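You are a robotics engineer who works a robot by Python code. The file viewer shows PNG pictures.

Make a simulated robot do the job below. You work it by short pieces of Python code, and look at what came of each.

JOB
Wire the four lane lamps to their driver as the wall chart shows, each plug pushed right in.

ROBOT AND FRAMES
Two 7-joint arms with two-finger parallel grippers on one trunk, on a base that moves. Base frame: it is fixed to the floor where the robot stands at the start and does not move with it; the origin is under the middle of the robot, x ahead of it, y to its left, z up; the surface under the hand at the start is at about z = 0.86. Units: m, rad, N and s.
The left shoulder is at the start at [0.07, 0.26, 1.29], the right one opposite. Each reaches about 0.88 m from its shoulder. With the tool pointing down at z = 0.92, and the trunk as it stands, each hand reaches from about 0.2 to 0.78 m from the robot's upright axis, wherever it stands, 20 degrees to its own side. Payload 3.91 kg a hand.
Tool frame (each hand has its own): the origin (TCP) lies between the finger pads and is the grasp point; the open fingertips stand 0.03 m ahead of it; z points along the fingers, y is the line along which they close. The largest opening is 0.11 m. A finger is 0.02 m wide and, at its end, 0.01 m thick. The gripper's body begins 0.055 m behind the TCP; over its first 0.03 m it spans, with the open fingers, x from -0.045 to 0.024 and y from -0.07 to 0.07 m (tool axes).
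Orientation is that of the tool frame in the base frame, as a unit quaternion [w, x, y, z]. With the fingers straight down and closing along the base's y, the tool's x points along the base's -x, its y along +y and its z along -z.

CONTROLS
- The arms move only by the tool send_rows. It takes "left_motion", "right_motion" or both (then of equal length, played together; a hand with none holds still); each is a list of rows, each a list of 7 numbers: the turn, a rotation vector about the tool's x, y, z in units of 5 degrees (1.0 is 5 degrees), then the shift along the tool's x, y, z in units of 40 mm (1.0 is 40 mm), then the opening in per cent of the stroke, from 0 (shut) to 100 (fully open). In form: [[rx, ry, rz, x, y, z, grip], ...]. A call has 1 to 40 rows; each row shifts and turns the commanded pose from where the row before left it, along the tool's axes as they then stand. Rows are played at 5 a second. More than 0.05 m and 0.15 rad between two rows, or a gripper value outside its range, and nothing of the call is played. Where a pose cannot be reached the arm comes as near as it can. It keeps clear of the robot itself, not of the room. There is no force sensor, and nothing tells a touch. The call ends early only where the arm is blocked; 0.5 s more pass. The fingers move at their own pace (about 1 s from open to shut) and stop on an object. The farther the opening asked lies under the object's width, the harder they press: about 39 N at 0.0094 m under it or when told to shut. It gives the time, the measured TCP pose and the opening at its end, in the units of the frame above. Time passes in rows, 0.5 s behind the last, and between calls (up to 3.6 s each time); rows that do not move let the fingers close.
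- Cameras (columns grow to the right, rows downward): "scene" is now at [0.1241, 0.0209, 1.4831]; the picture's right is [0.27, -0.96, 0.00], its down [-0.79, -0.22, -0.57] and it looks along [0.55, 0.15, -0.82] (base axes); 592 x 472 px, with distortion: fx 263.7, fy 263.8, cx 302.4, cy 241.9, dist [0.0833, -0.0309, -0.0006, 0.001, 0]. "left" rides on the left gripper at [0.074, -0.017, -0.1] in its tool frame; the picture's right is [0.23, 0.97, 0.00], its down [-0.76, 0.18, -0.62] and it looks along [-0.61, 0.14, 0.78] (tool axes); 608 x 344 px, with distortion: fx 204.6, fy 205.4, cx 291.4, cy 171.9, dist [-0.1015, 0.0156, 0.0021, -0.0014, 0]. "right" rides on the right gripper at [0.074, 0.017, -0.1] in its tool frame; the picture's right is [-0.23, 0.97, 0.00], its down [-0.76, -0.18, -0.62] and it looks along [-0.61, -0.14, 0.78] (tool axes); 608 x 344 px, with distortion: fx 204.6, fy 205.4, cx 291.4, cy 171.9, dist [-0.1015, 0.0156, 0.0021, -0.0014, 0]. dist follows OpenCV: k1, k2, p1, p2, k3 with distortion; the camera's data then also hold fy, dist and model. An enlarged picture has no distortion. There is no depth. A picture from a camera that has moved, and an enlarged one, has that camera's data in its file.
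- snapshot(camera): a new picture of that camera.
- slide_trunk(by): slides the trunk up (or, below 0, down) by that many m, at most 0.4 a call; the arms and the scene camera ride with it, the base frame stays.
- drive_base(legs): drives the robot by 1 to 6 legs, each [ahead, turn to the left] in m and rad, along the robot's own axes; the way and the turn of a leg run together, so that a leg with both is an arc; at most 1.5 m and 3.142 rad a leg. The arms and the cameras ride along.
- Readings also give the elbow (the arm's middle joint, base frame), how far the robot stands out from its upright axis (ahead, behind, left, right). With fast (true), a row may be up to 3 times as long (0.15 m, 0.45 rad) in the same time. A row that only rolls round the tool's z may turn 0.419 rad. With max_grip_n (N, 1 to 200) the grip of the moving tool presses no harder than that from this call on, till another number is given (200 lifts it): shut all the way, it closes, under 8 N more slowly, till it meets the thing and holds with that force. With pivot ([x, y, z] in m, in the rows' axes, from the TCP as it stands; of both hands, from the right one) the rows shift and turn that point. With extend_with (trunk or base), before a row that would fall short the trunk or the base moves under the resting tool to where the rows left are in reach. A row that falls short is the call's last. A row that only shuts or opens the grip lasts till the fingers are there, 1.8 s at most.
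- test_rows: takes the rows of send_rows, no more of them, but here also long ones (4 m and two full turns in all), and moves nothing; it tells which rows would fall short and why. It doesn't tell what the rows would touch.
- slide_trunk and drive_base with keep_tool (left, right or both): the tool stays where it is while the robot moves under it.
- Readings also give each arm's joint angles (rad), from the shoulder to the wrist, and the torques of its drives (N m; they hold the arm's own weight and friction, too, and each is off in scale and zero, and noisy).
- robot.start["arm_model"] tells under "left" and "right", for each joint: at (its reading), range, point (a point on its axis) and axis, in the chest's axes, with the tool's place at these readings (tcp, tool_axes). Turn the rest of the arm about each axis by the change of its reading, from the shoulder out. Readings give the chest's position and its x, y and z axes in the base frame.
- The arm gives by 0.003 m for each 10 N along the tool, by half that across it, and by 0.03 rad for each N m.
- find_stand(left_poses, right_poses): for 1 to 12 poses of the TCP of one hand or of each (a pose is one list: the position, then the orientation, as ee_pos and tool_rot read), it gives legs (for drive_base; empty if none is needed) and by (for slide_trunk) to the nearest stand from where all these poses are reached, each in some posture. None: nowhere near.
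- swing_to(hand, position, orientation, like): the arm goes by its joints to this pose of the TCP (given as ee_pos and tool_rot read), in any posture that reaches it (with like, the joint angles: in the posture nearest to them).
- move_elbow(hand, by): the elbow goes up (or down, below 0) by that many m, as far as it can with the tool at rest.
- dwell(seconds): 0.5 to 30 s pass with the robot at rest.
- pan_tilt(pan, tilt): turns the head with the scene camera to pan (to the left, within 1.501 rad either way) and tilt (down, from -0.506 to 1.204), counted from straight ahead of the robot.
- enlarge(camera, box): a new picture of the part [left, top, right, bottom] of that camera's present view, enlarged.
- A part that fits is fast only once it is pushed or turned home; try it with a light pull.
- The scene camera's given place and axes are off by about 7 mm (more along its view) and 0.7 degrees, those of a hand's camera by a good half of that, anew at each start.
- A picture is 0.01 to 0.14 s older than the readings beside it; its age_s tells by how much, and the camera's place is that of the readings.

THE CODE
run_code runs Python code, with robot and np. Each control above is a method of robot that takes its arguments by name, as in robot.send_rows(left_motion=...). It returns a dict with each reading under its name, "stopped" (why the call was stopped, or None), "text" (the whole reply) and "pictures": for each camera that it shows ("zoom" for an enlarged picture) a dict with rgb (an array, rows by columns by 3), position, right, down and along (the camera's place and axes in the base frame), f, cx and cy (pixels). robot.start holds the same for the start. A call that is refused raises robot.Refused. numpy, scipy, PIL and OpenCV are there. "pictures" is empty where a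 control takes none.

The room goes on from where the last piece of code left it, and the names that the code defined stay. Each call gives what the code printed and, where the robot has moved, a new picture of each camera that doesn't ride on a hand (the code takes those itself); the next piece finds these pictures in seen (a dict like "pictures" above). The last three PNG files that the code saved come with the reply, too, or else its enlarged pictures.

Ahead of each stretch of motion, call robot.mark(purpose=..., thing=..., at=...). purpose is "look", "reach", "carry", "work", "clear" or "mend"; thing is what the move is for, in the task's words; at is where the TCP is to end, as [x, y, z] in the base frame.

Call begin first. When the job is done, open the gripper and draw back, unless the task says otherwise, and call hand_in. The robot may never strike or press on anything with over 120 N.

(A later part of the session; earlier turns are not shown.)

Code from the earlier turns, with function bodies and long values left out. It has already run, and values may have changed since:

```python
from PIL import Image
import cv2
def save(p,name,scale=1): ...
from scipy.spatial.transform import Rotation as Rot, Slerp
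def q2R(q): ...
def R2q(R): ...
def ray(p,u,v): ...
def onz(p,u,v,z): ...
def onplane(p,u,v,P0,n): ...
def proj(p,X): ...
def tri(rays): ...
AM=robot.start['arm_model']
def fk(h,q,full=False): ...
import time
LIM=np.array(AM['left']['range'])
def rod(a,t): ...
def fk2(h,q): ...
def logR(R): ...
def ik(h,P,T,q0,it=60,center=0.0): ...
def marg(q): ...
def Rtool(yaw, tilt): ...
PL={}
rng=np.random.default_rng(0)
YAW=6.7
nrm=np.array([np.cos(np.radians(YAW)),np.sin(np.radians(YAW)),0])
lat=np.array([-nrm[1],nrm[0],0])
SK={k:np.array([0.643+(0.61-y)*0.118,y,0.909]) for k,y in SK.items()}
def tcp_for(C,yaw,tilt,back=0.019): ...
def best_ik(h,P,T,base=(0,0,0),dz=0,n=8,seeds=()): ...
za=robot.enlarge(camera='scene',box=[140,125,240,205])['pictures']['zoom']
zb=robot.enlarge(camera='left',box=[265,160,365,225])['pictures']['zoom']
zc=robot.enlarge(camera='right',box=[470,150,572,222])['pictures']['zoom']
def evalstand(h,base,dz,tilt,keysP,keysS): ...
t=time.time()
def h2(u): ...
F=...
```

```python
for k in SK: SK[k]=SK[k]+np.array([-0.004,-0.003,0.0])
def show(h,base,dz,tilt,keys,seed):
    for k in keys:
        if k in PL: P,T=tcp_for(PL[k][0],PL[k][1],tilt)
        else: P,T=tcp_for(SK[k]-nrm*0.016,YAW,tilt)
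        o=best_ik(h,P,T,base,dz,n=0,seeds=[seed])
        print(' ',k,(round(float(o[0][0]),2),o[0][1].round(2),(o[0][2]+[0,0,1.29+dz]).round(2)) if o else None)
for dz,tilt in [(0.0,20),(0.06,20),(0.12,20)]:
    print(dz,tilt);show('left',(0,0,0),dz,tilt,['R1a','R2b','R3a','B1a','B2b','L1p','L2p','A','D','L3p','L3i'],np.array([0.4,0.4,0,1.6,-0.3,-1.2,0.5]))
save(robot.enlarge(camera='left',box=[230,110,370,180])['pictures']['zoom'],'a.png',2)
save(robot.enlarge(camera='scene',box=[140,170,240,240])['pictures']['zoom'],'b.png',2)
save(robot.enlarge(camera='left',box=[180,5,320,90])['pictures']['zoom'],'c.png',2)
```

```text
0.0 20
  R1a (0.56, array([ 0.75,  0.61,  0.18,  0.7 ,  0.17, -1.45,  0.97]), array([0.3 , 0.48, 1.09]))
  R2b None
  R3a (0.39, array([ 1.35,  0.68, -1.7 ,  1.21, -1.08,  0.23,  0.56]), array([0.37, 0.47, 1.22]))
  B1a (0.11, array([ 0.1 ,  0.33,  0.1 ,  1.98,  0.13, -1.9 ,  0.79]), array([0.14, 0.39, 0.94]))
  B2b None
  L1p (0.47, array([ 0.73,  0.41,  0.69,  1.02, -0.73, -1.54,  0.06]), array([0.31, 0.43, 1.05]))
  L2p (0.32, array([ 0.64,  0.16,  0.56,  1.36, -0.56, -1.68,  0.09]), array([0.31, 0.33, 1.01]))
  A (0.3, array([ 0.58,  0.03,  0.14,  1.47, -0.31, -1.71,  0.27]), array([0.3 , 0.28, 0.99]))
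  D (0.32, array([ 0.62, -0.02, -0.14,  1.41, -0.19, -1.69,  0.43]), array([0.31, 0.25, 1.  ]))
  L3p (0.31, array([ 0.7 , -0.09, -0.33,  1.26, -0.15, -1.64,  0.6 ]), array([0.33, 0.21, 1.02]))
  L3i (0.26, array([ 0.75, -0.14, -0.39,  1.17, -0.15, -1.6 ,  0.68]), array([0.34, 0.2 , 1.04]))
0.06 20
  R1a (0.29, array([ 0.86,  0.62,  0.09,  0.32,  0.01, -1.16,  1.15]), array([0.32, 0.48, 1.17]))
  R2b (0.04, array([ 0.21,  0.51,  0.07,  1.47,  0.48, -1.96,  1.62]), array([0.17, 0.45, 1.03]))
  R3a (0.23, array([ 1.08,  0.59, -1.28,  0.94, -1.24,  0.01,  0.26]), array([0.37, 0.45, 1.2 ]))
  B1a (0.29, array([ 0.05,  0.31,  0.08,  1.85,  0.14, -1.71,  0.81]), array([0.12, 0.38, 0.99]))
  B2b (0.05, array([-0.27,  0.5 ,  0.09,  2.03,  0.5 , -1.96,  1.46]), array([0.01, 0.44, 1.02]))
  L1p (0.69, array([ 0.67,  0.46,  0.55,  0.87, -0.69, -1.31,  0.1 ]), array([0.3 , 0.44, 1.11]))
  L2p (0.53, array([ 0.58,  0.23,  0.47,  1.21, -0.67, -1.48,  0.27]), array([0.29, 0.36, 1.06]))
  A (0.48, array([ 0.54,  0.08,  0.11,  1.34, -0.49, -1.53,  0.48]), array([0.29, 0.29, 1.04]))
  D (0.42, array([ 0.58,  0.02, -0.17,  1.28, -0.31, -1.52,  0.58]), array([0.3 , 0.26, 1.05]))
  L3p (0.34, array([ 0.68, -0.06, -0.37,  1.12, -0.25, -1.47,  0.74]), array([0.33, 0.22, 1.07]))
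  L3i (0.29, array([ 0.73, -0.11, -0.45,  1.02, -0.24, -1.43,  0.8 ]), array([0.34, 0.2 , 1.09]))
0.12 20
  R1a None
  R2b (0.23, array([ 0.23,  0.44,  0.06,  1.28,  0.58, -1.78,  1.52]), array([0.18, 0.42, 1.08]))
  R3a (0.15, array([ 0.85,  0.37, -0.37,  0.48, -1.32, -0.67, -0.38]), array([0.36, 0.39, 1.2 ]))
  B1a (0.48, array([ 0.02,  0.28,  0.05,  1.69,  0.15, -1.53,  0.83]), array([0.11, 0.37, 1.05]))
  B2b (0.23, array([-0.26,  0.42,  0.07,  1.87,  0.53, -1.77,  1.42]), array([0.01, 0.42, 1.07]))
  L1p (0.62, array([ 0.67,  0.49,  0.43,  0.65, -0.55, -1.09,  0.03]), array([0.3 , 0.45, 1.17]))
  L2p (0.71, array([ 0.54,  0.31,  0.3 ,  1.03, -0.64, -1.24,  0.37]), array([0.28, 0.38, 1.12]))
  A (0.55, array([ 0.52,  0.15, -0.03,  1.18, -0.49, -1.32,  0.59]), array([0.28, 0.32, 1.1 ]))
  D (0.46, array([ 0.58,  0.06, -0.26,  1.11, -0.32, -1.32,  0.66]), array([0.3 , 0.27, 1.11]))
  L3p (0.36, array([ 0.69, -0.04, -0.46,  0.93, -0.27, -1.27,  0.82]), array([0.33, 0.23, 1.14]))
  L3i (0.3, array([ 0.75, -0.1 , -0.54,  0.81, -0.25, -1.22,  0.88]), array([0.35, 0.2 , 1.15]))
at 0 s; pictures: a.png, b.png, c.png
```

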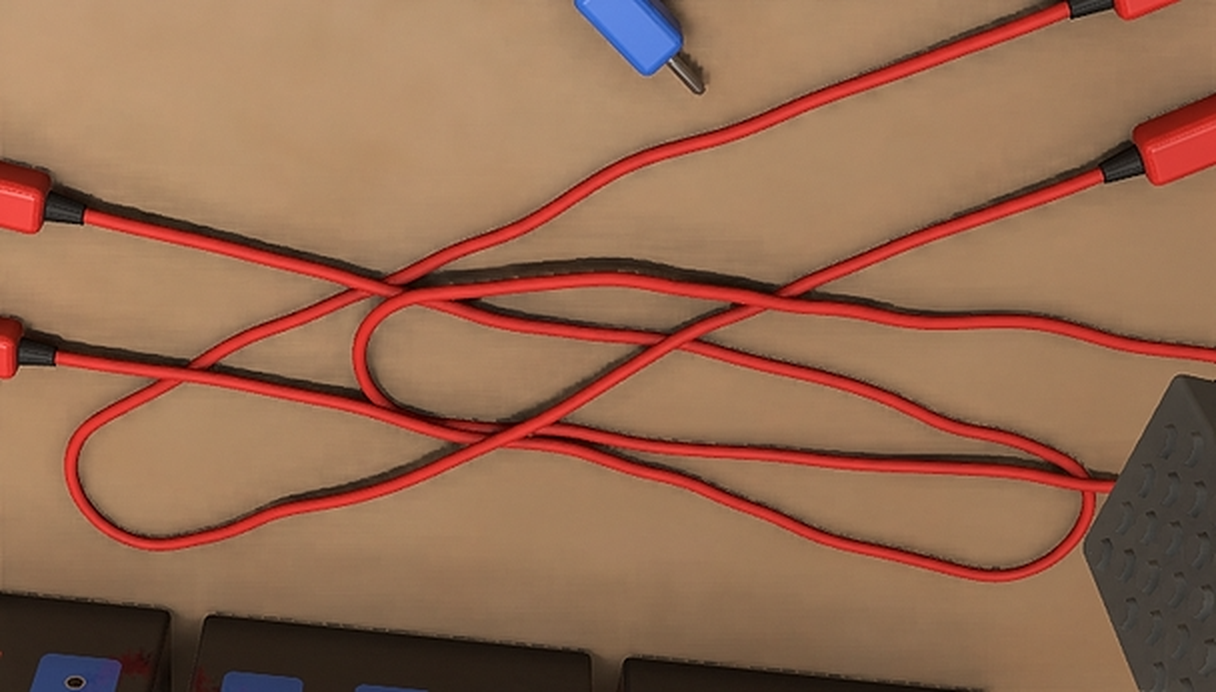

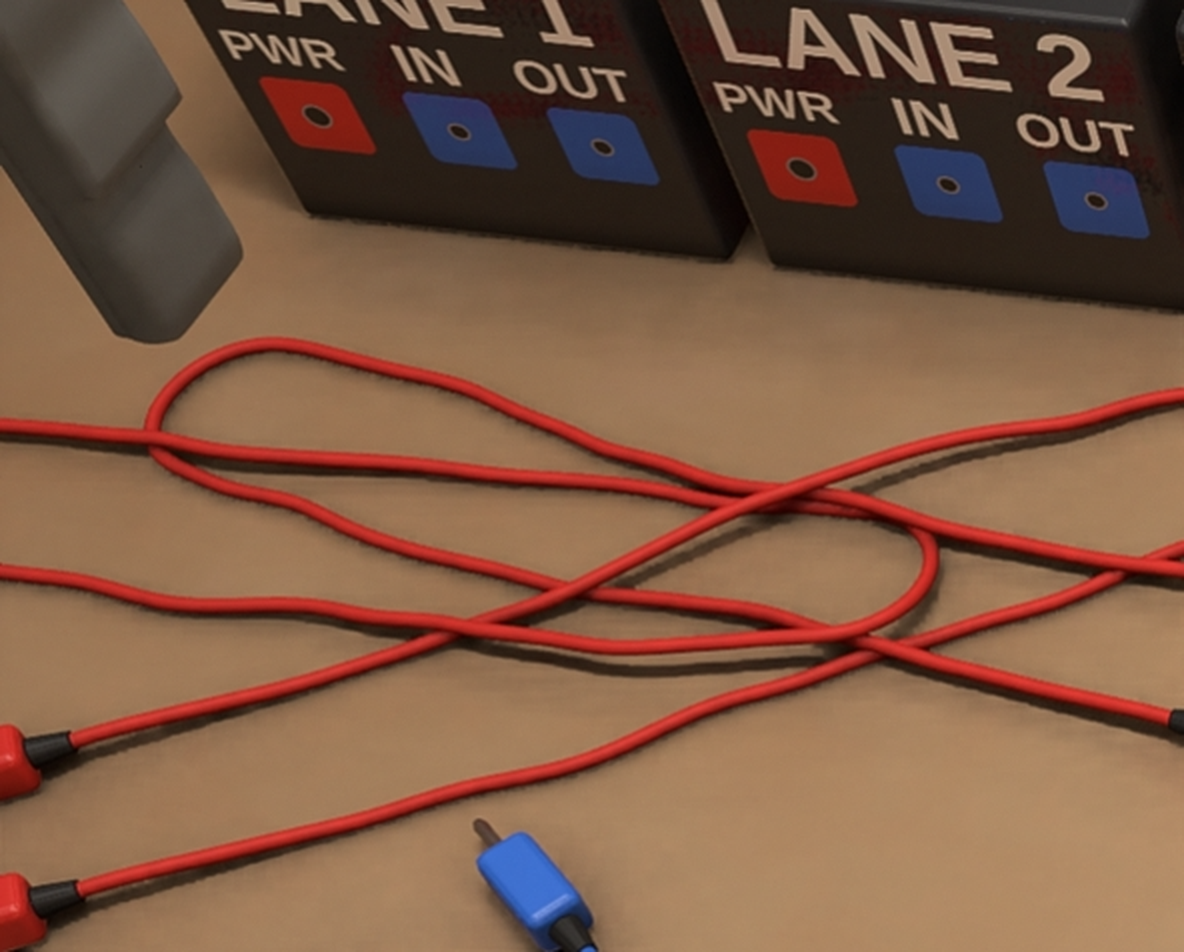

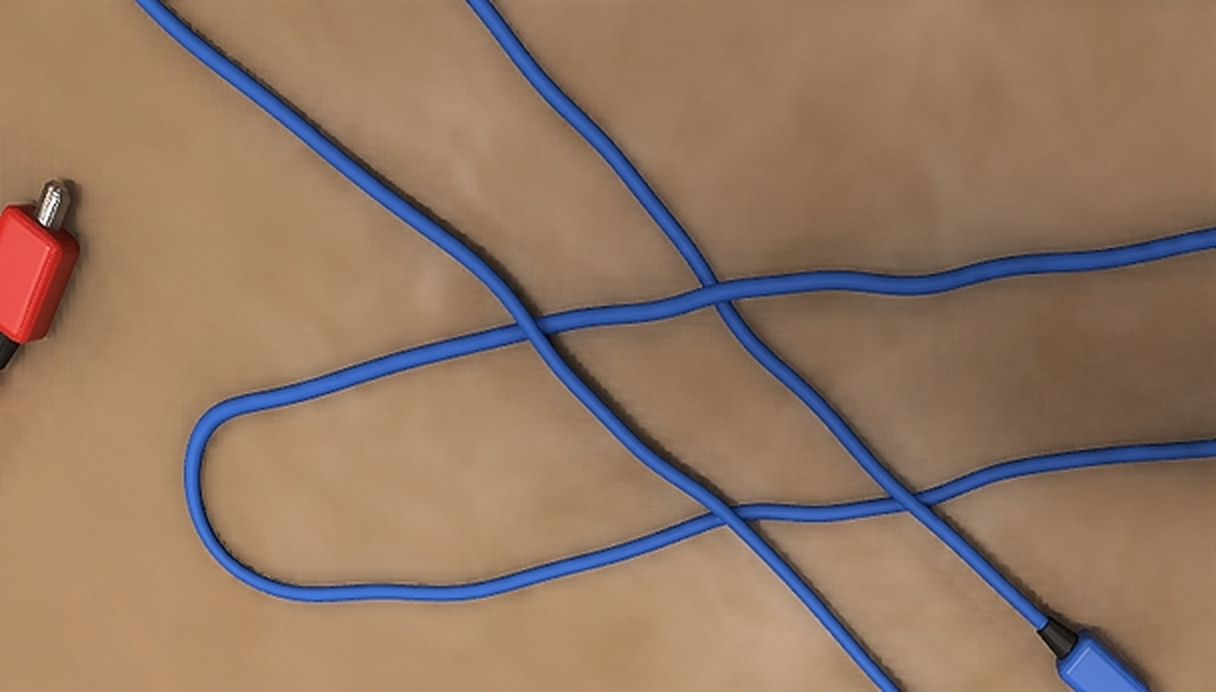

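```python
def swivel(h,pts):
    S=pts[1];W=pts[4];E=pts[3];a=(W-S)/np.linalg.norm(W-S)
    d=np.array([0,0,-1.]);d=d-a*(d@a);d/=np.linalg.norm(d);o=np.cross(a,d)*(1 if h=='left' else -1)
    return np.arctan2((E-S)@o,(E-S)@d)
LIMF=LIM.copy()
def ik_sw(h,P,T,sw,q0,it=40):
    q=np.array(q0,float)
    for k in range(it):
        p,t,pts,axs=fk2(h,q); s0=swivel(h,pts)
        e=np.r_[P-p,0.3*logR(T@t.T),0.2*((sw-s0+np.pi)%(2*np.pi)-np.pi)]
        if np.linalg.norm(e)<2e-4:break
        g=np.zeros(7)
        for i in range(4):
            pp=pts.copy();pp[i+1:]+=1e-4*np.cross(axs[i],pts[i+1:]-pts[i]);g[i]=(swivel(h,pp)-s0)/1e-4
        J=np.vstack([np.cross(axs,p-pts).T,0.3*axs.T,0.2*g])
        dq=np.linalg.solve(J.T@J+2e-5*np.eye(7),J.T@e);m=np.abs(dq).max()
        q=q+dq*min(1,0.35/m); q[3]=max(q[3],0.1)
    return q,np.linalg.norm(e),pts
def tochest(P,T,base,dz):
    Rb=Rot.from_euler('z',base[2],degrees=True).as_matrix()
    return Rb.T@(P-np.array([base[0],base[1],1.2904+dz])),Rb.T@T
def scan(h,P,T,base,dz,sws=(0,20,40,60,80,100)):
    p,t=tochest(P,T,base,dz);q=np.array([0.4,0.3,0,1.5,0,-1.3,0.5]);out=[]
    for sw in sws:
        q1,e,pts=ik_sw(h,p,t,np.radians(sw),q)
        if e<1e-3:
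            q=q1; m=np.minimum(q-LIM[:,0],LIM[:,1]-q); out.append('%5.2f(j%d,%4.1f)'%(m.min(),m.argmin()+1,q[6]))
        else: out.append('      --      ')
    return ' '.join(out)
for dz,tilt in [(0.0,15),(0.05,15)]:
    print(dz,tilt)
    for k in ['R1a','R2b','R3a','B1a','B2b','R4b','B3b','L1p','L2p','A','D','L3p','L3i']:
        P,T=tcp_for(PL[k][0],PL[k][1],tilt) if k in PL else tcp_for(SK[k]-nrm*0.016,YAW,tilt)
        print('%4s'%k,scan('left',P,T,(0,0,0),dz))
for yaw in (0,-30,-60):
  for P in ([0.33,-0.40,1.17],[0.25,-0.45,1.17]):
    p,t=tochest(np.array(P),Rtool(yaw,0),(0,0,0),0)
    q,e,pts=ik('right',p,t,AM['right']['at'],center=1);print(yaw,P,q.round(2),round(e,4),pts[3])
```

```text
0.0 15
 R1a  0.28(j4, 0.4)  0.46(j4, 1.5)       --             --             --             --      
 R2b -1.04(j5,-0.8) -1.94(j5,-1.6) -2.50(j5,-2.0) -2.81(j5,-2.1) -3.07(j5,-2.1) -3.32(j5,-2.0)
 R3a -0.58(j5, 0.2) -0.42(j5, 0.2) -0.27(j5, 0.2) -0.10(j5, 0.3)  0.10(j5, 0.4)  0.35(j5, 0.6)
 B1a  0.04(j6, 0.9)  0.05(j6, 0.7)  0.01(j6, 0.5) -0.07(j6, 0.3) -0.19(j6, 0.2) -0.51(j5, 0.2)
 B2b -1.35(j5,-1.6) -1.75(j5,-1.8) -2.15(j5,-1.9) -2.52(j5,-1.9) -2.88(j5,-1.9) -3.22(j5,-1.9)
 R4b -1.71(j5, 0.1) -2.12(j5,-0.2) -2.49(j5,-0.3) -2.82(j5,-0.3) -3.14(j5,-0.3) -3.46(j5,-0.3)
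 B3b -1.87(j5, 0.4) -2.30(j5, 0.1) -2.64(j5, 0.0) -2.95(j5,-0.0) -3.25(j5, 0.0) -3.56(j5, 0.1)
 L1p  0.37(j5, 0.5)  0.21(j5, 0.8)  0.18(j5, 1.0)  0.19(j5, 1.2)  0.26(j5, 1.4)  0.40(j5, 1.6)
 L2p -0.14(j5, 1.2) -0.13(j5, 1.4) -0.05(j5, 1.5)  0.05(j5, 1.7)  0.20(j5, 1.8)  0.39(j5, 2.0)
   A  0.24(j6, 0.1)  0.19(j6,-0.8) -0.55(j5,-1.5) -0.64(j5,-1.4) -0.75(j6,-1.3) -1.09(j6,-1.2)
   D  0.26(j6, 0.5)       --             --             --             --             --      
 L3p       --             --        0.04(j5, 2.0)  0.07(j5, 2.2)  0.16(j5, 2.4)  0.29(j5, 2.5)
 L3i       --             --             --        0.14(j5, 2.1)  0.18(j5, 2.3)  0.28(j5, 2.5)
0.05 15
 R1a       --             --             --             --             --             --      
 R2b -0.75(j5,-0.4) -1.46(j5,-1.1)       --             --             --             --      
 R3a -0.27(j5,-0.1) -0.21(j5,-0.0) -0.12(j5, 0.1)  0.01(j5, 0.2)  0.18(j5, 0.3)  0.40(j5, 0.5)
 B1a  0.19(j6, 1.0)  0.20(j6, 0.6)  0.14(j6, 0.3) -0.06(j5, 0.1) -0.42(j5,-0.0) -0.68(j5, 0.0)
 B2b -1.25(j5,-1.5) -1.74(j5,-1.7) -2.22(j5,-2.0) -2.62(j5,-2.1) -2.97(j5,-2.1) -3.30(j5,-2.1)
 R4b -1.72(j5, 0.1) -2.21(j5,-0.3) -2.58(j5,-0.4) -2.90(j5,-0.5) -3.20(j5,-0.4) -3.50(j5,-0.4)
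 B3b -1.95(j5, 0.3) -2.42(j5,-0.1) -2.75(j5,-0.2) -3.03(j5,-0.2) -3.31(j5,-0.1) -3.61(j5,-0.0)
 L1p  0.64(j6, 0.2)  0.43(j5, 0.6)  0.35(j5, 0.8)  0.33(j5, 1.0)  0.36(j5, 1.3)  0.46(j5, 1.5)
 L2p  0.32(j5, 0.8)  0.14(j5, 1.1)  0.13(j5, 1.4)  0.19(j5, 1.6)  0.30(j5, 1.7)  0.46(j5, 1.9)
   A  0.37(j6, 0.1)       --             --             --             --             --      
   D       --             --        0.11(j5, 1.9)  0.15(j5, 2.1)  0.24(j5, 2.2)  0.39(j5, 2.4)
 L3p       --             --        0.25(j5, 1.8)  0.23(j5, 2.1)  0.27(j5, 2.3)  0.37(j5, 2.5)
 L3i       --             --             --        0.30(j5, 2.0)  0.30(j5, 2.2)  0.31(j2, 2.4)
0 [0.33, -0.4, 1.17] [ 2.31  0.92 -1.91  2.51 -1.47  0.48 -3.  ] 0.0876 [ 0.2624 -0.545   0.1619]
0 [0.25, -0.45, 1.17] [ 2.97  0.86 -2.57  2.51 -1.13  0.68 -3.  ] 0.1558 [ 0.1403 -0.5375  0.25  ]
-30 [0.33, -0.4, 1.17] [ 2.58  1.13 -2.21  2.47 -1.47  0.48 -2.96] 0.0002 [ 0.1825 -0.5926  0.1456]
-30 [0.25, -0.45, 1.17] [ 2.97  1.17 -2.57  2.51 -1.47  0.58 -3.  ] 0.0496 [ 0.1238 -0.6024  0.1563]
-60 [0.33, -0.4, 1.17] [ 2.58  1.13 -2.21  2.47 -1.47  0.48 -2.44] 0.0002 [ 0.1825 -0.5926  0.1456]
-60 [0.25, -0.45, 1.17] [ 2.97  1.18 -2.57  2.51 -1.47  0.58 -2.55] 0.045 [ 0.1233 -0.6037  0.1534]
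at 0 s; pictures: none, as the robot has not moved
```

```python
def ik_fix(h,P,T,q0,fix,it=40):
    q=np.array(q0,float);free=np.ones(7);free[fix]=0
    for k in range(it):
        p,t,pts,axs=fk2(h,q); e=np.r_[P-p,0.3*logR(T@t.T)]
        if np.linalg.norm(e)<2e-4: break
        J=np.vstack([np.cross(axs,p-pts).T,0.3*axs.T])*free
        dq=J.T@np.linalg.solve(J@J.T+5e-5*np.eye(6),e);m=np.abs(dq).max()
        q=np.clip(q+dq*min(1,0.4/m),LIM[:,0]-0.1,LIM[:,1]+0.1)
    return q,np.linalg.norm(e),pts
def scan7(h,P,T,base,dz,j7s):
    p,t=tochest(P,T,base,dz);out=[]
    for j in j7s:
        best=None
        for s_ in ([0.4,0.3,0,1.5,0,-1.4],[0.9,0.8,-1.1,1.5,-1,-0.7],[0.3,0.5,0.3,1.7,-0.8,-1.7],[0.2,0.5,0,1.6,0.8,-1.8],[1.5,0.8,-1.8,1.8,-1,0]):
            q,e,pts=ik_fix(h,p,t,s_+[j],6,it=25)
            if e<1e-3:
                m=np.minimum(q-LIM[:,0],LIM[:,1]-q)[:6]
                if best is None or m.min()>best[0]: best=(m.min(),m.argmin()+1,np.degrees(swivel(h,pts)))
        out.append('%5.2f(j%d,%4d)'%best if best else '      --      ')
    return ' '.join(out)
js=(0.4,1.0,1.6,2.2,2.8)
t=time.time()
for dz,tilt in [(0.06,10),(0.13,10),(0.13,25)]:
    print(dz,tilt,js)
    for k in ['R1a','R1b','R2b','B1a','B2b','L1p','L2p','A','D']:
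        P,T=tcp_for(PL[k][0],PL[k][1],tilt) if k in PL else tcp_for(SK[k]-nrm*0.016,YAW,tilt)
        print('%4s'%k,scan7('left',P,T,(0,0,0),dz,js))
print(time.time()-t)
```

```text
0.06 10 (0.4, 1.0, 1.6, 2.2, 2.8)
 R1a       --             --             --             --             --      
 R1b  0.44(j4,  -1)  0.57(j6,   9)  0.53(j4,  16)       --             --      
 R2b       --       -0.05(j6,  45)  0.08(j6,  17)  0.04(j6,  -7)       --      
 B1a  0.15(j6,  22)  0.15(j6,  -7)       --             --             --      
 B2b       --       -0.04(j6,  58) -0.02(j6, -23)       --             --      
 L1p  0.37(j4,  15)       --        0.13(j4, -52) -0.03(j3, 150)       --      
 L2p  0.43(j6,  -4)  0.21(j5,  14)  0.22(j5,  73)  0.32(j3, 127)       --      
   A  0.35(j6,  -2)  0.37(j5,  -2)  0.05(j5,  29)  0.33(j5,  96) -0.09(j3, 149)
   D  0.36(j2,   1)  0.40(j2,   1)  0.17(j5,  23)  0.24(j5,  84)  0.12(j3, 138)
0.13 10 (0.4, 1.0, 1.6, 2.2, 2.8)
 R1a       --             --             --             --             --      
 R1b       --             --             --             --             --      
 R2b -0.06(j5,  11)  0.30(j6,  20)  0.30(j6,  15)  0.30(j6,   7)  0.19(j5,   4)
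 B1a  0.39(j6,  12)  0.39(j6,   6)  0.30(j5,   2)       --        0.16(j5,  74)
 B2b       --        0.25(j6,  30)  0.26(j6,   7)       --             --      
 L1p       --             --             --             --             --      
 L2p  0.72(j6,   8)  0.44(j5,  40)  0.45(j5,  91)  0.28(j3, 134)       --      
   A  0.50(j2,   3)  0.57(j5,  17)  0.34(j5,  56)  0.54(j5, 108)       --      
   D  0.37(j2,   4)  0.47(j2,  15)  0.41(j5,  49)  0.46(j5, 100)  0.02(j3, 143)
0.13 25 (0.4, 1.0, 1.6, 2.2, 2.8)
 R1a       --             --             --             --             --      
 R1b       --        0.30(j4,  17)  0.37(j4,  36)       --             --      
 R2b       --        0.20(j5,  39)  0.24(j6,  37)  0.25(j6,  27)  0.24(j6,  19)
 B1a  0.59(j6,  28)  0.56(j6,  36)  0.57(j6,  40)  0.43(j5,  47)  0.26(j5,  72)
 B2b       --             --        0.25(j6,  57)  0.24(j6,  31)       --      
 L1p  0.58(j4,  25)  0.52(j4,  66)  0.65(j4, 108)  0.14(j3, 147)       --      
 L2p  0.73(j2,  11)  0.61(j5,  41)  0.69(j5,  83)  0.37(j3, 129)       --      
   A  0.53(j2,  10)  0.71(j2,  28)  0.61(j5,  59)  0.74(j5, 102) -0.08(j3, 149)
   D  0.43(j2,  11)  0.57(j2,  27)  0.66(j5,  51)  0.63(j5,  89)  0.15(j3, 134)
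7.107616662979126
at 0 s; pictures: none, as the robot has not moved
```

```python
ST=robot.start
CMD={h:(np.array(ST[h+'_ee_pos']),q2R(ST[h+'_tool_rot'])) for h in ('left','right')}
GR={'left':100.,'right':100.}
def meas(h='left'): return np.array(ST[h+'_ee_pos']),q2R(ST[h+'_tool_rot'])
def yt(R):
    yaw=np.degrees(np.arctan2(-R[0,1],R[1,1])); Rl=Rot.from_euler('z',-yaw,degrees=True).as_matrix()@R
    return yaw,np.degrees(np.arctan2(Rl[0,2],-Rl[2,2])),np.degrees(np.arcsin(R[2,1]))
def rows_from(P0,R0_,poses):
    rows=[];P,R=P0,R0_
    for (p,r_,g) in poses:
        rows.append([float(x) for x in list(np.degrees(logR(R.T@r_))/5)+list(R.T@(p-P)/0.04)+[g]]);P,R=p,r_
    return rows
def path(wps,vmax=0.04,wmax=0.13,smooth=0.03,nmin=2,acc=0.45):
    """wps: list of [x,y,z,yaw,tilt,grip]; rounded corners, eased ends. returns list of (P,R,grip)"""
    W=np.array(wps,float);sc=np.array([1/vmax]*3+[np.radians(1)/wmax]*2)
    dd=np.diff(W[:,:5],axis=0)*sc
    L=np.maximum(np.maximum(np.linalg.norm(dd[:,:3],axis=1),np.linalg.norm(dd[:,3:],axis=1)),1e-3)
    S=np.r_[0,np.cumsum(L)];u=np.linspace(0,S[-1],801)
    D=np.stack([np.interp(u,S,W[:,i]) for i in range(6)],1)
    if len(W)>2 and smooth>0:
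        k=int(min(smooth/vmax/(u[1]-u[0]),390))
        if k>1:
            Dp=np.vstack([2*D[0]-D[k:0:-1],D,2*D[-1]-D[-2:-k-2:-1]]);ker=np.bartlett(2*k+1);ker/=ker.sum()
            D=np.stack([np.convolve(Dp[:,i],ker,'valid') for i in range(6)],1)
    n=nmin
    while True:
        v=np.minimum(1,acc*np.minimum(np.arange(1,n+1),np.arange(n,0,-1))-0.1)
        if v.sum()>=S[-1]:break
        n+=1
    uu=np.cumsum(v)/v.sum()*S[-1]
    X=np.stack([np.interp(uu,u,D[:,i]) for i in range(6)],1)
    return [(x[:3],Rtool(x[3],x[4]),float(np.clip(x[5],0,100))) for x in X]
def cur(h='left',yawref=None):
    P,R=CMD[h];y,t,_=yt(R)
    if yawref is not None: y=y+360*round((yawref-y)/360)
    return [*P,y,t,GR[h]]
def test(poses,h='left'):
    r_=robot.test_rows(**{h+'_motion':rows_from(*CMD[h],poses)});return r_['text']
LOG=[]
def go(poses,h='left',**kw):
    global ST
    assert len(poses)<=40,len(poses)
    r_=robot.send_rows(**{h+'_motion':rows_from(*CMD[h],poses)},**kw);ST=r_
    CMD[h]=(poses[-1][0],poses[-1][1]);GR[h]=poses[-1][2]
    P,R=meas(h);e=CMD[h][1].T@(P-CMD[h][0]);LOG.append(r_['text'])
    print('t',r_['time_s'],'stopped',r_['stopped'],'P',P,'err mm (world)',((P-CMD[h][0])*1000).round(1),'rot err deg',np.degrees(logR(CMD[h][1].T@R)).round(2),'open',r_[h+'_opening'],'q',np.round(r_[h+'_joint angles'],2),'chest z',r_['chest position'][2])
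    return r_
ps=path([cur('right'),[0.42,-0.15,1.17,-20,0,100],[0.42,-0.40,1.17,-50,0,100]],smooth=0.12)
print(len(ps),test(ps,'right'))
```

```text
14 every row is in reach
at 0 s; pictures: scene
```

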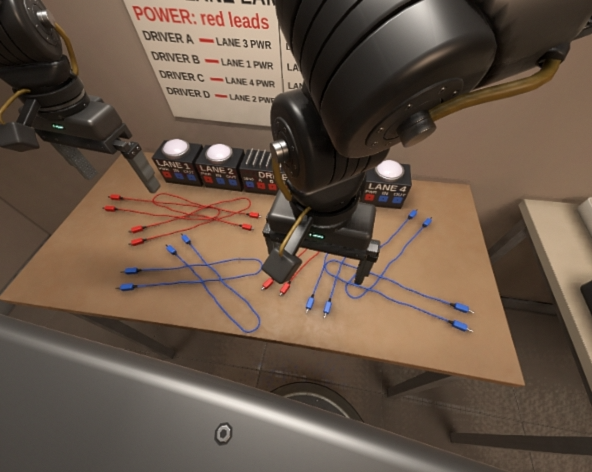

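```python
SZ={'scene':(592,472),'left':(608,344),'right':(608,344)}
def snap(cam='left'):
    return robot.snapshot(camera=cam)['pictures'][cam]
def zoom_at(cam,p,X,k=6.0):
    W,H=SZ[cam];uv=proj(p,X) if len(X)==3 else np.array(X,float);w,h=W/k/2,H/k/2
    u=np.clip(uv[0],w,W-w);v=np.clip(uv[1],h,H-h)
    return robot.enlarge(camera=cam,box=[float(u-w),float(v-h),float(u+w),float(v+h)])['pictures']['zoom']
VIEWS=[]
def grab(points,cam='left',tag='',k=6.0):
    p=snap(cam);V={'tag':tag,'cam':cam,'P':meas(cam)[0] if cam!='scene' else None,'R':meas(cam)[1] if cam!='scene' else None,'full':p,'z':{}}
    W,H=SZ[cam]
    for n,X in points.items():
        d=np.array(X)-p['position']
        if d@p['along']<0.45*np.linalg.norm(d): continue
        uv=proj(p,X)
        if 5<uv[0]<W-5 and 5<uv[1]<H-5: V['z'][n]=zoom_at(cam,p,X,k)
    VIEWS.append(V);return V
V=grab(SK,'left','start');print(V['z'].keys())
V=grab({k:v[0] for k,v in PL.items()},'left','start_plugs')
robot.mark(purpose='look',thing='wall chart and driver (right arm out of the view)',at=[0.42,-0.40,1.17])
go(ps,'right')
S1=snap('scene');save(S1,'s.png',2)
save(robot.enlarge(camera='scene',box=[110,0,450,150])['pictures']['zoom'],'a.png',2)
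```

```text
dict_keys(['L1p', 'L1i', 'L1o', 'L2p', 'L2i', 'L2o', 'send', 'A', 'B', 'C', 'D', 'back', 'L3p', 'L3i', 'L3o', 'L4p', 'L4i', 'L4o'])
t 3.4 stopped None P [ 0.4199 -0.4001  1.1707] err mm (world) [-0.1 -0.1  0.7] rot err deg [-0.05 -0.1   0.16] open 0.1103 q [ 2.44  0.97 -2.25  2.13 -1.39  0.42 -2.8 ] chest z 1.2901
at 3 s; pictures: scene, s.png, a.png
```

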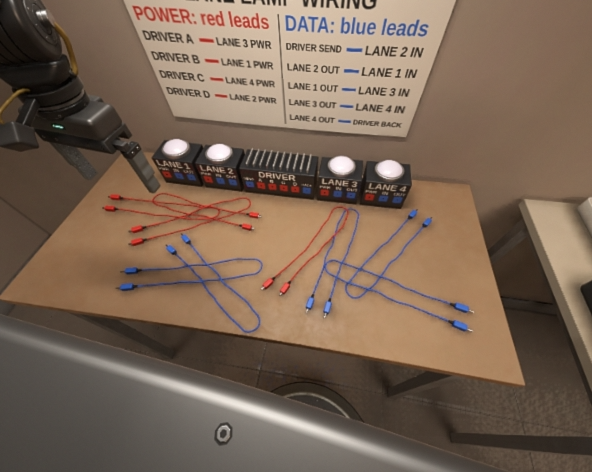

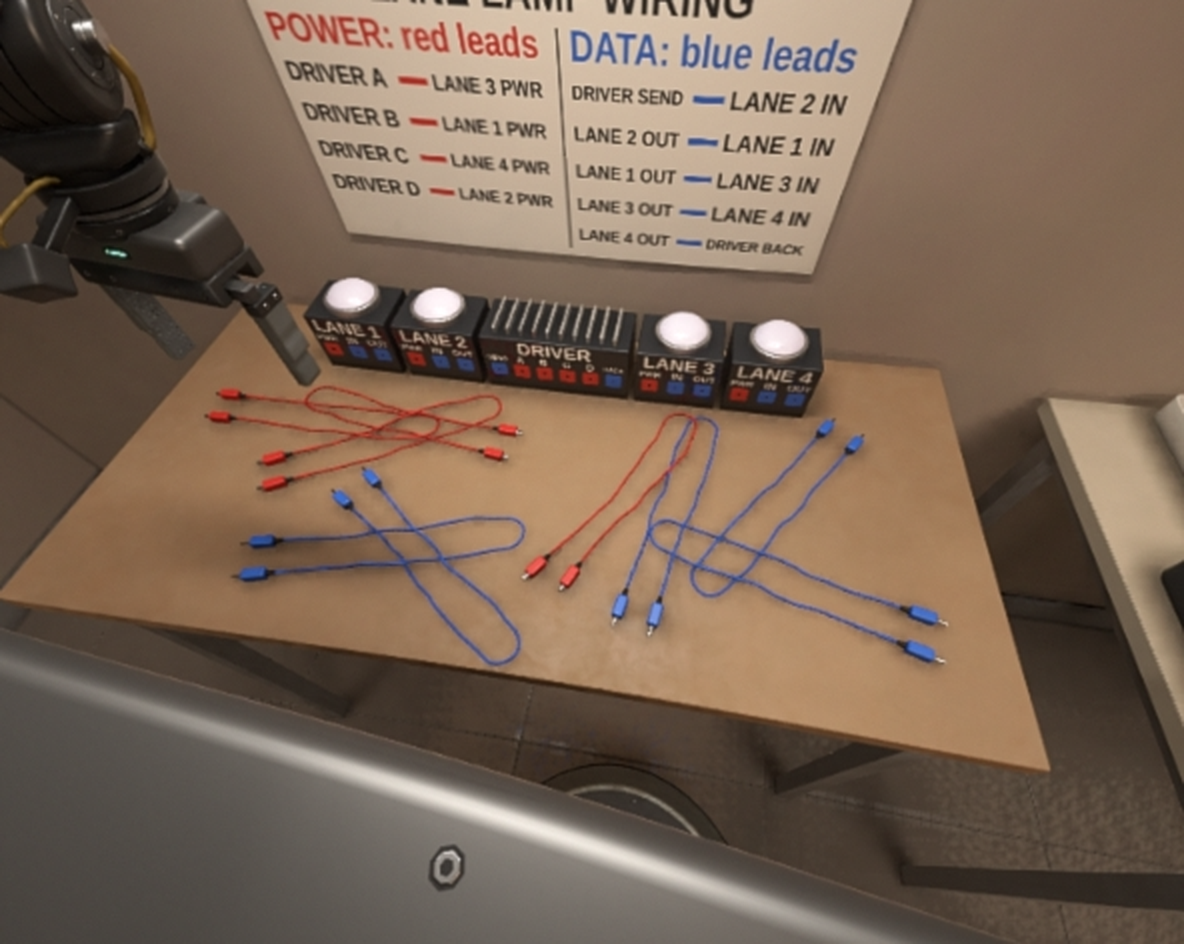

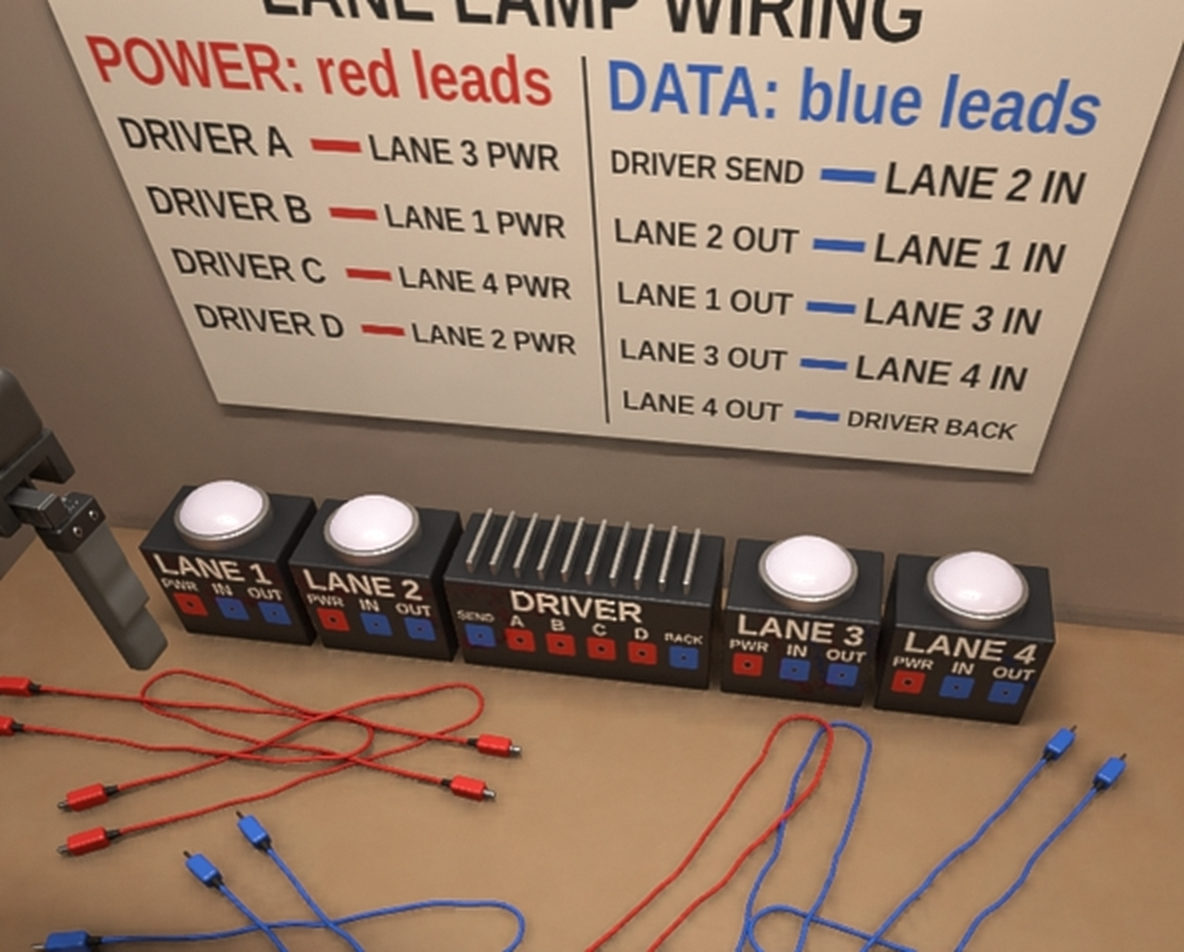

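```python
from scipy import ndimage as ndi
from scipy.optimize import least_squares
RED={'L1p','L2p','L3p','L4p','A','B','C','D'}
UP=np.array([0,0,1.])
def rectify(z,C,e1,e2,half=0.02,res=0.0001,half2=None):
    a=np.arange(-half,half+res/2,res);b=a if half2 is None else np.arange(-half2,half2+res/2,res)
    G=C+a[None,:,None]*e1+b[:,None,None]*e2
    uv=proj(z,G).astype(np.float32)
    return cv2.remap(z['rgb'].astype(np.uint8),uv[...,0],uv[...,1],cv2.INTER_CUBIC,borderValue=(0,255,0)),a,b
def chroma(im,red):
    f=im.astype(float);s_=f.sum(2)+30
    return (f[...,0]-f[...,1])/s_ if red else (f[...,2]-f[...,0])/s_
def find_socket(z,name,C=None,dbg=None):
    C=SK[name] if C is None else C
    im,a,b=rectify(z,C,-lat,-UP,0.026)
    c=cv2.GaussianBlur(chroma(im,name in RED),(0,0),1.5);top=np.percentile(c,92)
    if dbg is not None: dbg.append(im)
    if top<0.15: return None
    m=c>top*0.6;m=ndi.binary_opening(m,iterations=3);lab,n=ndi.label(m)
    best=None
    for i in range(1,n+1):
        mi=lab==i;f=ndi.binary_fill_holes(mi);A=f.sum()*0.01
        if A<300: continue
        hl,hn=ndi.label(f&~mi)
        if hn==0: continue
        j=np.argmax(ndi.sum(np.ones_like(hl),hl,range(1,hn+1)))+1;hm=hl==j
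        if not 10<hm.sum()*0.01<80: continue
        cy,cx=ndi.center_of_mass(hm);fy_,fx_=ndi.center_of_mass(f)
        yy,xx=np.nonzero(hm);ev=np.linalg.eigvalsh(np.cov(np.vstack([xx,yy])))
        d=np.hypot(cx-260,cy-260)
        if d<160 and ev[1]/ev[0]<1.5 and (best is None or d<best[0]): best=(d,cx,cy,fx_,fy_,A,hm.sum()*0.01)
    if best is None: return None
    _,cx,cy,fx_,fy_,A,hA=best
    if dbg is not None: cv2.drawMarker(im,(int(round(cx)),int(round(cy))),(0,255,0),0,14,1)
    X=C-lat*(cx-260)*1e-4-UP*(cy-260)*1e-4
    uv=proj(z,X);xy=np.array([(uv[0]-z['cx'])/z['f'],(uv[1]-z['cy'])/z['f']])
    return dict(xy=xy,X=X,side=np.sqrt(A),dia=2*np.sqrt(hA/np.pi),off=((fx_-cx)*0.1,(fy_-cy)*0.1))
def sheet(ims,name,cols=6,size=200):
    ims=[cv2.resize(i,(size,int(size*i.shape[0]/i.shape[1])),interpolation=cv2.INTER_AREA) for i in ims]
    while len(ims)%cols: ims.append(np.zeros_like(ims[0]))
    Image.fromarray(np.vstack([np.hstack(ims[i:i+cols]) for i in range(0,len(ims),cols)])).save(name)
def detect(V,png=None,verbose=False):
    V['obs']={};dbg=[]
    for n,z in V['z'].items():
        if n not in SK: continue
        r_=find_socket(z,n,dbg=dbg)
        if r_:
            V['obs'][n]=r_
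            if verbose: print(n,r_['X'],round(r_['side'],1),round(r_['dia'],1),np.round(r_['off'],2))
    if png and dbg: sheet(dbg,png)
    return list(V['obs'])
Vs=grab(SK,'scene','scene1');detect(Vs,'a.png',True)
detect(VIEWS[0],'b.png',True)
Vr=grab(SK,'right','right1');detect(Vr,'c.png',True)
```

```text
L1p [0.6394 0.6035 0.9139] 24.0 8.1 [ 0.42 -0.31]
L1i [0.644  0.5649 0.9137] 22.6 6.7 [ 0.44 -0.24]
L1o [0.6486 0.5259 0.914 ] 22.8 6.7 [ 0.42 -0.35]
L2p [0.6549 0.4726 0.9141] 24.0 8.1 [ 0.33 -0.32]
L2i [0.6595 0.4337 0.9141] 22.9 6.6 [ 0.31 -0.47]
L2o [0.664  0.3948 0.9142] 23.1 6.7 [ 0.36 -0.51]
send [0.6704 0.3412 0.9144] 22.7 6.6 [ 0.3  -0.81]
A [0.6745 0.3062 0.9146] 24.3 8.1 [ 0.05 -0.42]
B [0.6786 0.2711 0.9146] 24.1 8.1 [ 0.2  -0.31]
C [0.6828 0.236  0.9147] 24.1 8.1 [ 0.18 -0.32]
D [0.6869 0.2009 0.9148] 24.1 8.1 [ 0.14 -0.32]
back [0.6911 0.1658 0.915 ] 23.1 6.6 [ 0.15 -0.36]
L3p [0.6974 0.1121 0.9151] 24.2 8.1 [ 0.09 -0.28]
L3i [0.702  0.073  0.9151] 23.0 6.6 [ 0.12 -0.46]
L3o [0.7066 0.034  0.9152] 23.4 6.6 [ 0.09 -0.2 ]
L4p [ 0.713  -0.0199  0.9153] 24.2 8.1 [ 0.02 -0.35]
L4i [ 0.7176 -0.059   0.9156] 23.1 6.6 [ 0.01 -0.34]
L4o [ 0.7222 -0.0982  0.9156] 23.2 6.6 [ 0.02 -0.32]
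L1p [0.6392 0.6057 0.9148] 23.8 7.9 [ 0.37 -0.55]
L1i [0.6437 0.5676 0.9141] 22.5 6.4 [ 0.28 -0.23]
L1o [0.6482 0.5294 0.9134] 22.7 6.4 [ 0.19 -0.44]
L2p [0.6544 0.4765 0.9121] 23.8 7.9 [ 0.14 -0.34]
L2i [0.659  0.4378 0.9111] 22.9 6.4 [ 0.08 -0.45]
L2o [0.6635 0.399  0.9106] 23.0 6.7 [-0.06 -0.34]
send [0.6699 0.3454 0.9091] 22.9 6.5 [ 0.11 -0.49]
A [0.674  0.3103 0.9084] 24.1 8.1 [-0.02 -0.33]
B [0.6782 0.2747 0.9075] 24.2 8.1 [-0.05 -0.33]
C [0.6824 0.239  0.9066] 24.3 8.1 [-0.11 -0.33]
L3o [0.7069 0.0314 0.9019] 24.1 6.8 [-1.   -0.38]
L4p [ 0.7135 -0.0246  0.9008] 25.1 8.4 [-0.37 -0.36]
L4i [ 0.7183 -0.0654  0.8999] 23.8 6.8 [-0.26 -0.56]
L4o [ 0.7232 -0.1065  0.899 ] 24.9 6.6 [1.46 0.15]
at 3 s; pictures: a.png, b.png
```

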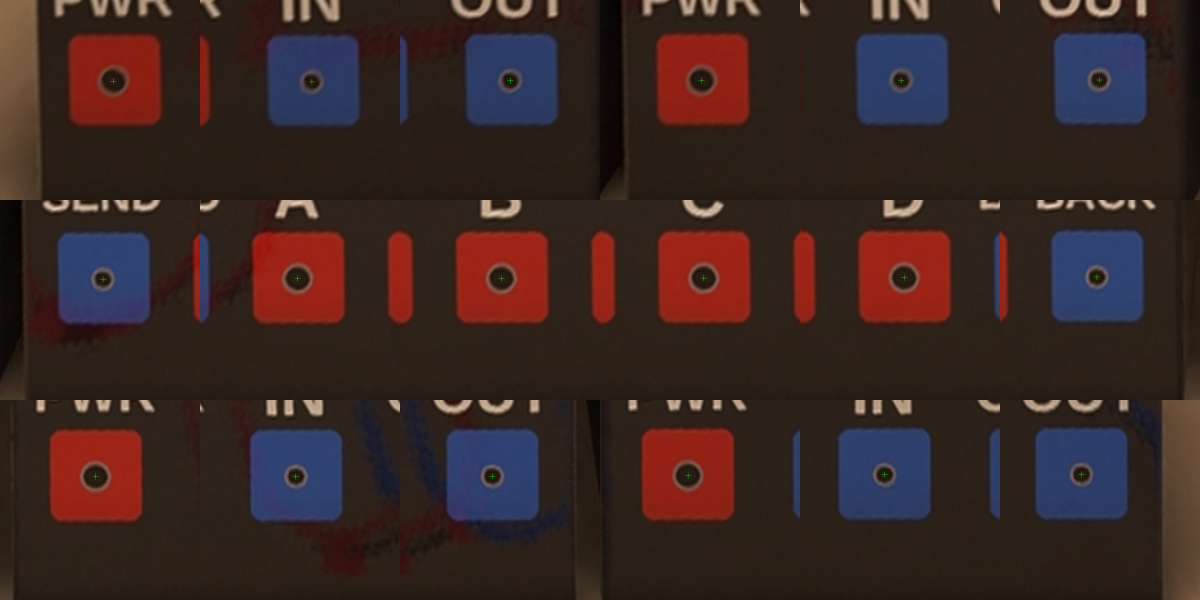

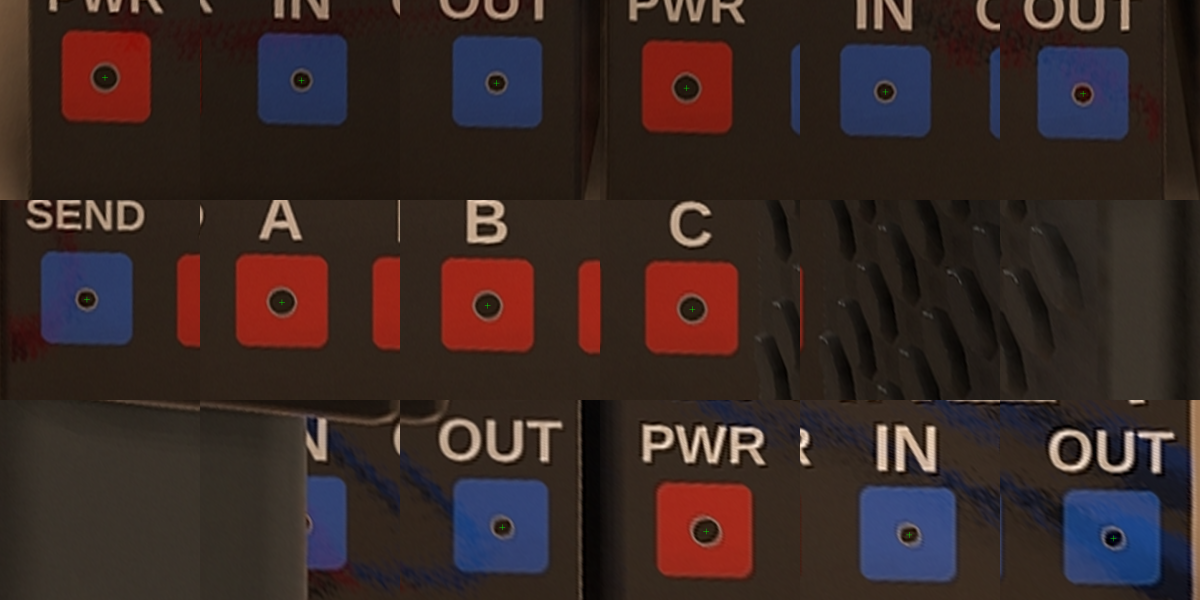

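```python
NAMES=list(SK)
s0=np.array([0,39,78,131.5,170.5,209.5,263,298,333,368,403,438,491.5,530.5,569.5,623,662,701])*1e-3
CAL={'row':np.array([0.639,0.606,0.910,np.radians(7.0)]),'s':s0.copy(),'left':np.zeros(6),'scene':np.zeros(6),'right':np.zeros(6)}
def campose(p,c):
    Rc=np.column_stack([p['right'],p['down'],p['along']]);U,_,Vt=np.linalg.svd(Rc);Rc=U@Vt
    return np.array(p['position'])+Rc@c[:3],Rc@Rot.from_rotvec(c[3:]).as_matrix()
def fixp(p,cam,extra=None):
    o,Rc=campose(p,CAL[cam]+(0 if extra is None else extra));q=dict(p);q['position']=o;q['right'],q['down'],q['along']=Rc.T;return q
def rowpts(row,s_):
    n=np.array([np.cos(row[3]),np.sin(row[3]),0]);l_=np.array([-n[1],n[0],0]);return row[:3]-s_[:,None]*l_,n,l_
def bundle(views=None,verbose=True,sp=0.0004,sr=0.0012):
    global SK,nrm,lat,YAW
    vs=[V for V in (views or VIEWS) if V.get('obs')]
    def unpack(x): return x[:4],np.r_[0,x[4:21]],{'left':x[21:27],'scene':x[27:33],'right':x[33:39]},x[39:].reshape(-1,6)
    pre=[(V,np.array([NAMES.index(n) for n in V['obs']]),np.array([o['xy'] for o in V['obs'].values()])) for V in vs]
    def res(x,parts=False):
        row,s_,c,dv=unpack(x);X,n,l_=rowpts(row,s_);out=[]
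        for (V,ix,xy),d in zip(pre,dv):
            o,Rc=campose(V['full'],c[V['cam']]+d);Y=(X[ix]-o)@Rc;rg=np.linalg.norm(Y,axis=1)
            e=(Y[:,:2]/Y[:,2:]-xy)*(Y[:,2]**2/rg)[:,None]
            out.append((e/(0.00006+0.00015*rg)[:,None]).ravel())
        if parts: return out
        out+=[(s_-s0)/0.001,c['left']/np.r_[[0.004]*3,[0.007]*3],c['right']/np.r_[[0.004]*3,[0.007]*3],c['scene']/np.r_[[0.008]*3,[0.012]*3],(dv/np.r_[[sp]*3,[sr]*3]).ravel()]
        return np.concatenate(out)
    x0=np.r_[CAL['row'],CAL['s'][1:],CAL['left'],CAL['scene'],CAL['right'],np.concatenate([V.get('d',np.zeros(6)) for V in vs])]
    r_=least_squares(res,x0,loss='soft_l1',f_scale=2,x_scale=1e-3)
    row,s_,c,dv=unpack(r_.x);CAL.update(row=row,s=s_,**c)
    for V,d in zip(vs,dv):V['d']=d
    X,nrm,lat=rowpts(row,s_);SK={k:X[i] for i,k in enumerate(NAMES)};YAW=float(np.degrees(row[3]))
    if verbose:
        sd=np.sqrt(np.diag(np.linalg.inv(r_.jac.T@r_.jac)))
        print('row',row[:3],YAW,'sd',sd[:3],np.degrees(sd[3]));print('left',c['left'][:3]*1e3,np.degrees(c['left'][3:]),'sd',sd[21:24]*1e3,np.degrees(sd[24:27]));print('scene',c['scene'][:3]*1e3,np.degrees(c['scene'][3:]))
        print('ds',((s_-s0)*1e3).round(2))
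        for V,d,e in list(zip(vs,dv,res(r_.x,True)))[-8:]: print(' ',V['tag'],len(V['obs']),(d[:3]*1e3).round(2),np.degrees(d[3:]).round(3),'rms',np.sqrt((e**2).mean()).round(2))
bundle()
zs=zoom_at('scene',S1,(PL['R3a'][0]+PL['R3b'][0])/2);zl=zoom_at('left',snap('left'),(PL['R3a'][0]+PL['R3b'][0])/2)
save(zs,'a.png',2);save(zl,'b.png',2)
P,T=tcp_for(np.array([0.585,0.304,0.875]),-88,20)
ps=path([cur(),[*(P+[-0.01,0.01,0.07]),-88,20,30]]);print(len(ps),test(ps))
```

```text
row [0.6411 0.6067 0.9133] 5.80243083146044 sd [0.0048 0.0046 0.0044] 0.3794751069182169
left [-2.0143  0.1967 -1.5019] [-0.0435  0.1404 -0.2099] sd [3.8624 3.8265 3.7544] [0.3852 0.2402 0.295 ]
scene [-8.748   0.1352  6.6383] [-0.1694  0.0307  0.7925]
ds [ 0.   -0.05 -0.12 -0.01 -0.05 -0.08 -0.1  -0.14 -0.02  0.05  0.08  0.12  0.13  0.08  0.    0.08 -0.03 -0.08]
  start 14 [-0.02  0.   -0.01] [-0.001  0.004 -0.006] rms 0.38
  scene1 18 [-0.02  0.    0.02] [-0.002  0.     0.007] rms 0.23
14 left hand would fall short: row 13, 14 (row 13: joint 1, 2 at its end (1 is at the shoulder); short by 0.006 m and 0.017 rad; another posture of the arm reaches the last pose; with extend_with the robot looks for a place from which the rows are in reach)
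at 3 s; pictures: scene, a.png, b.png
```

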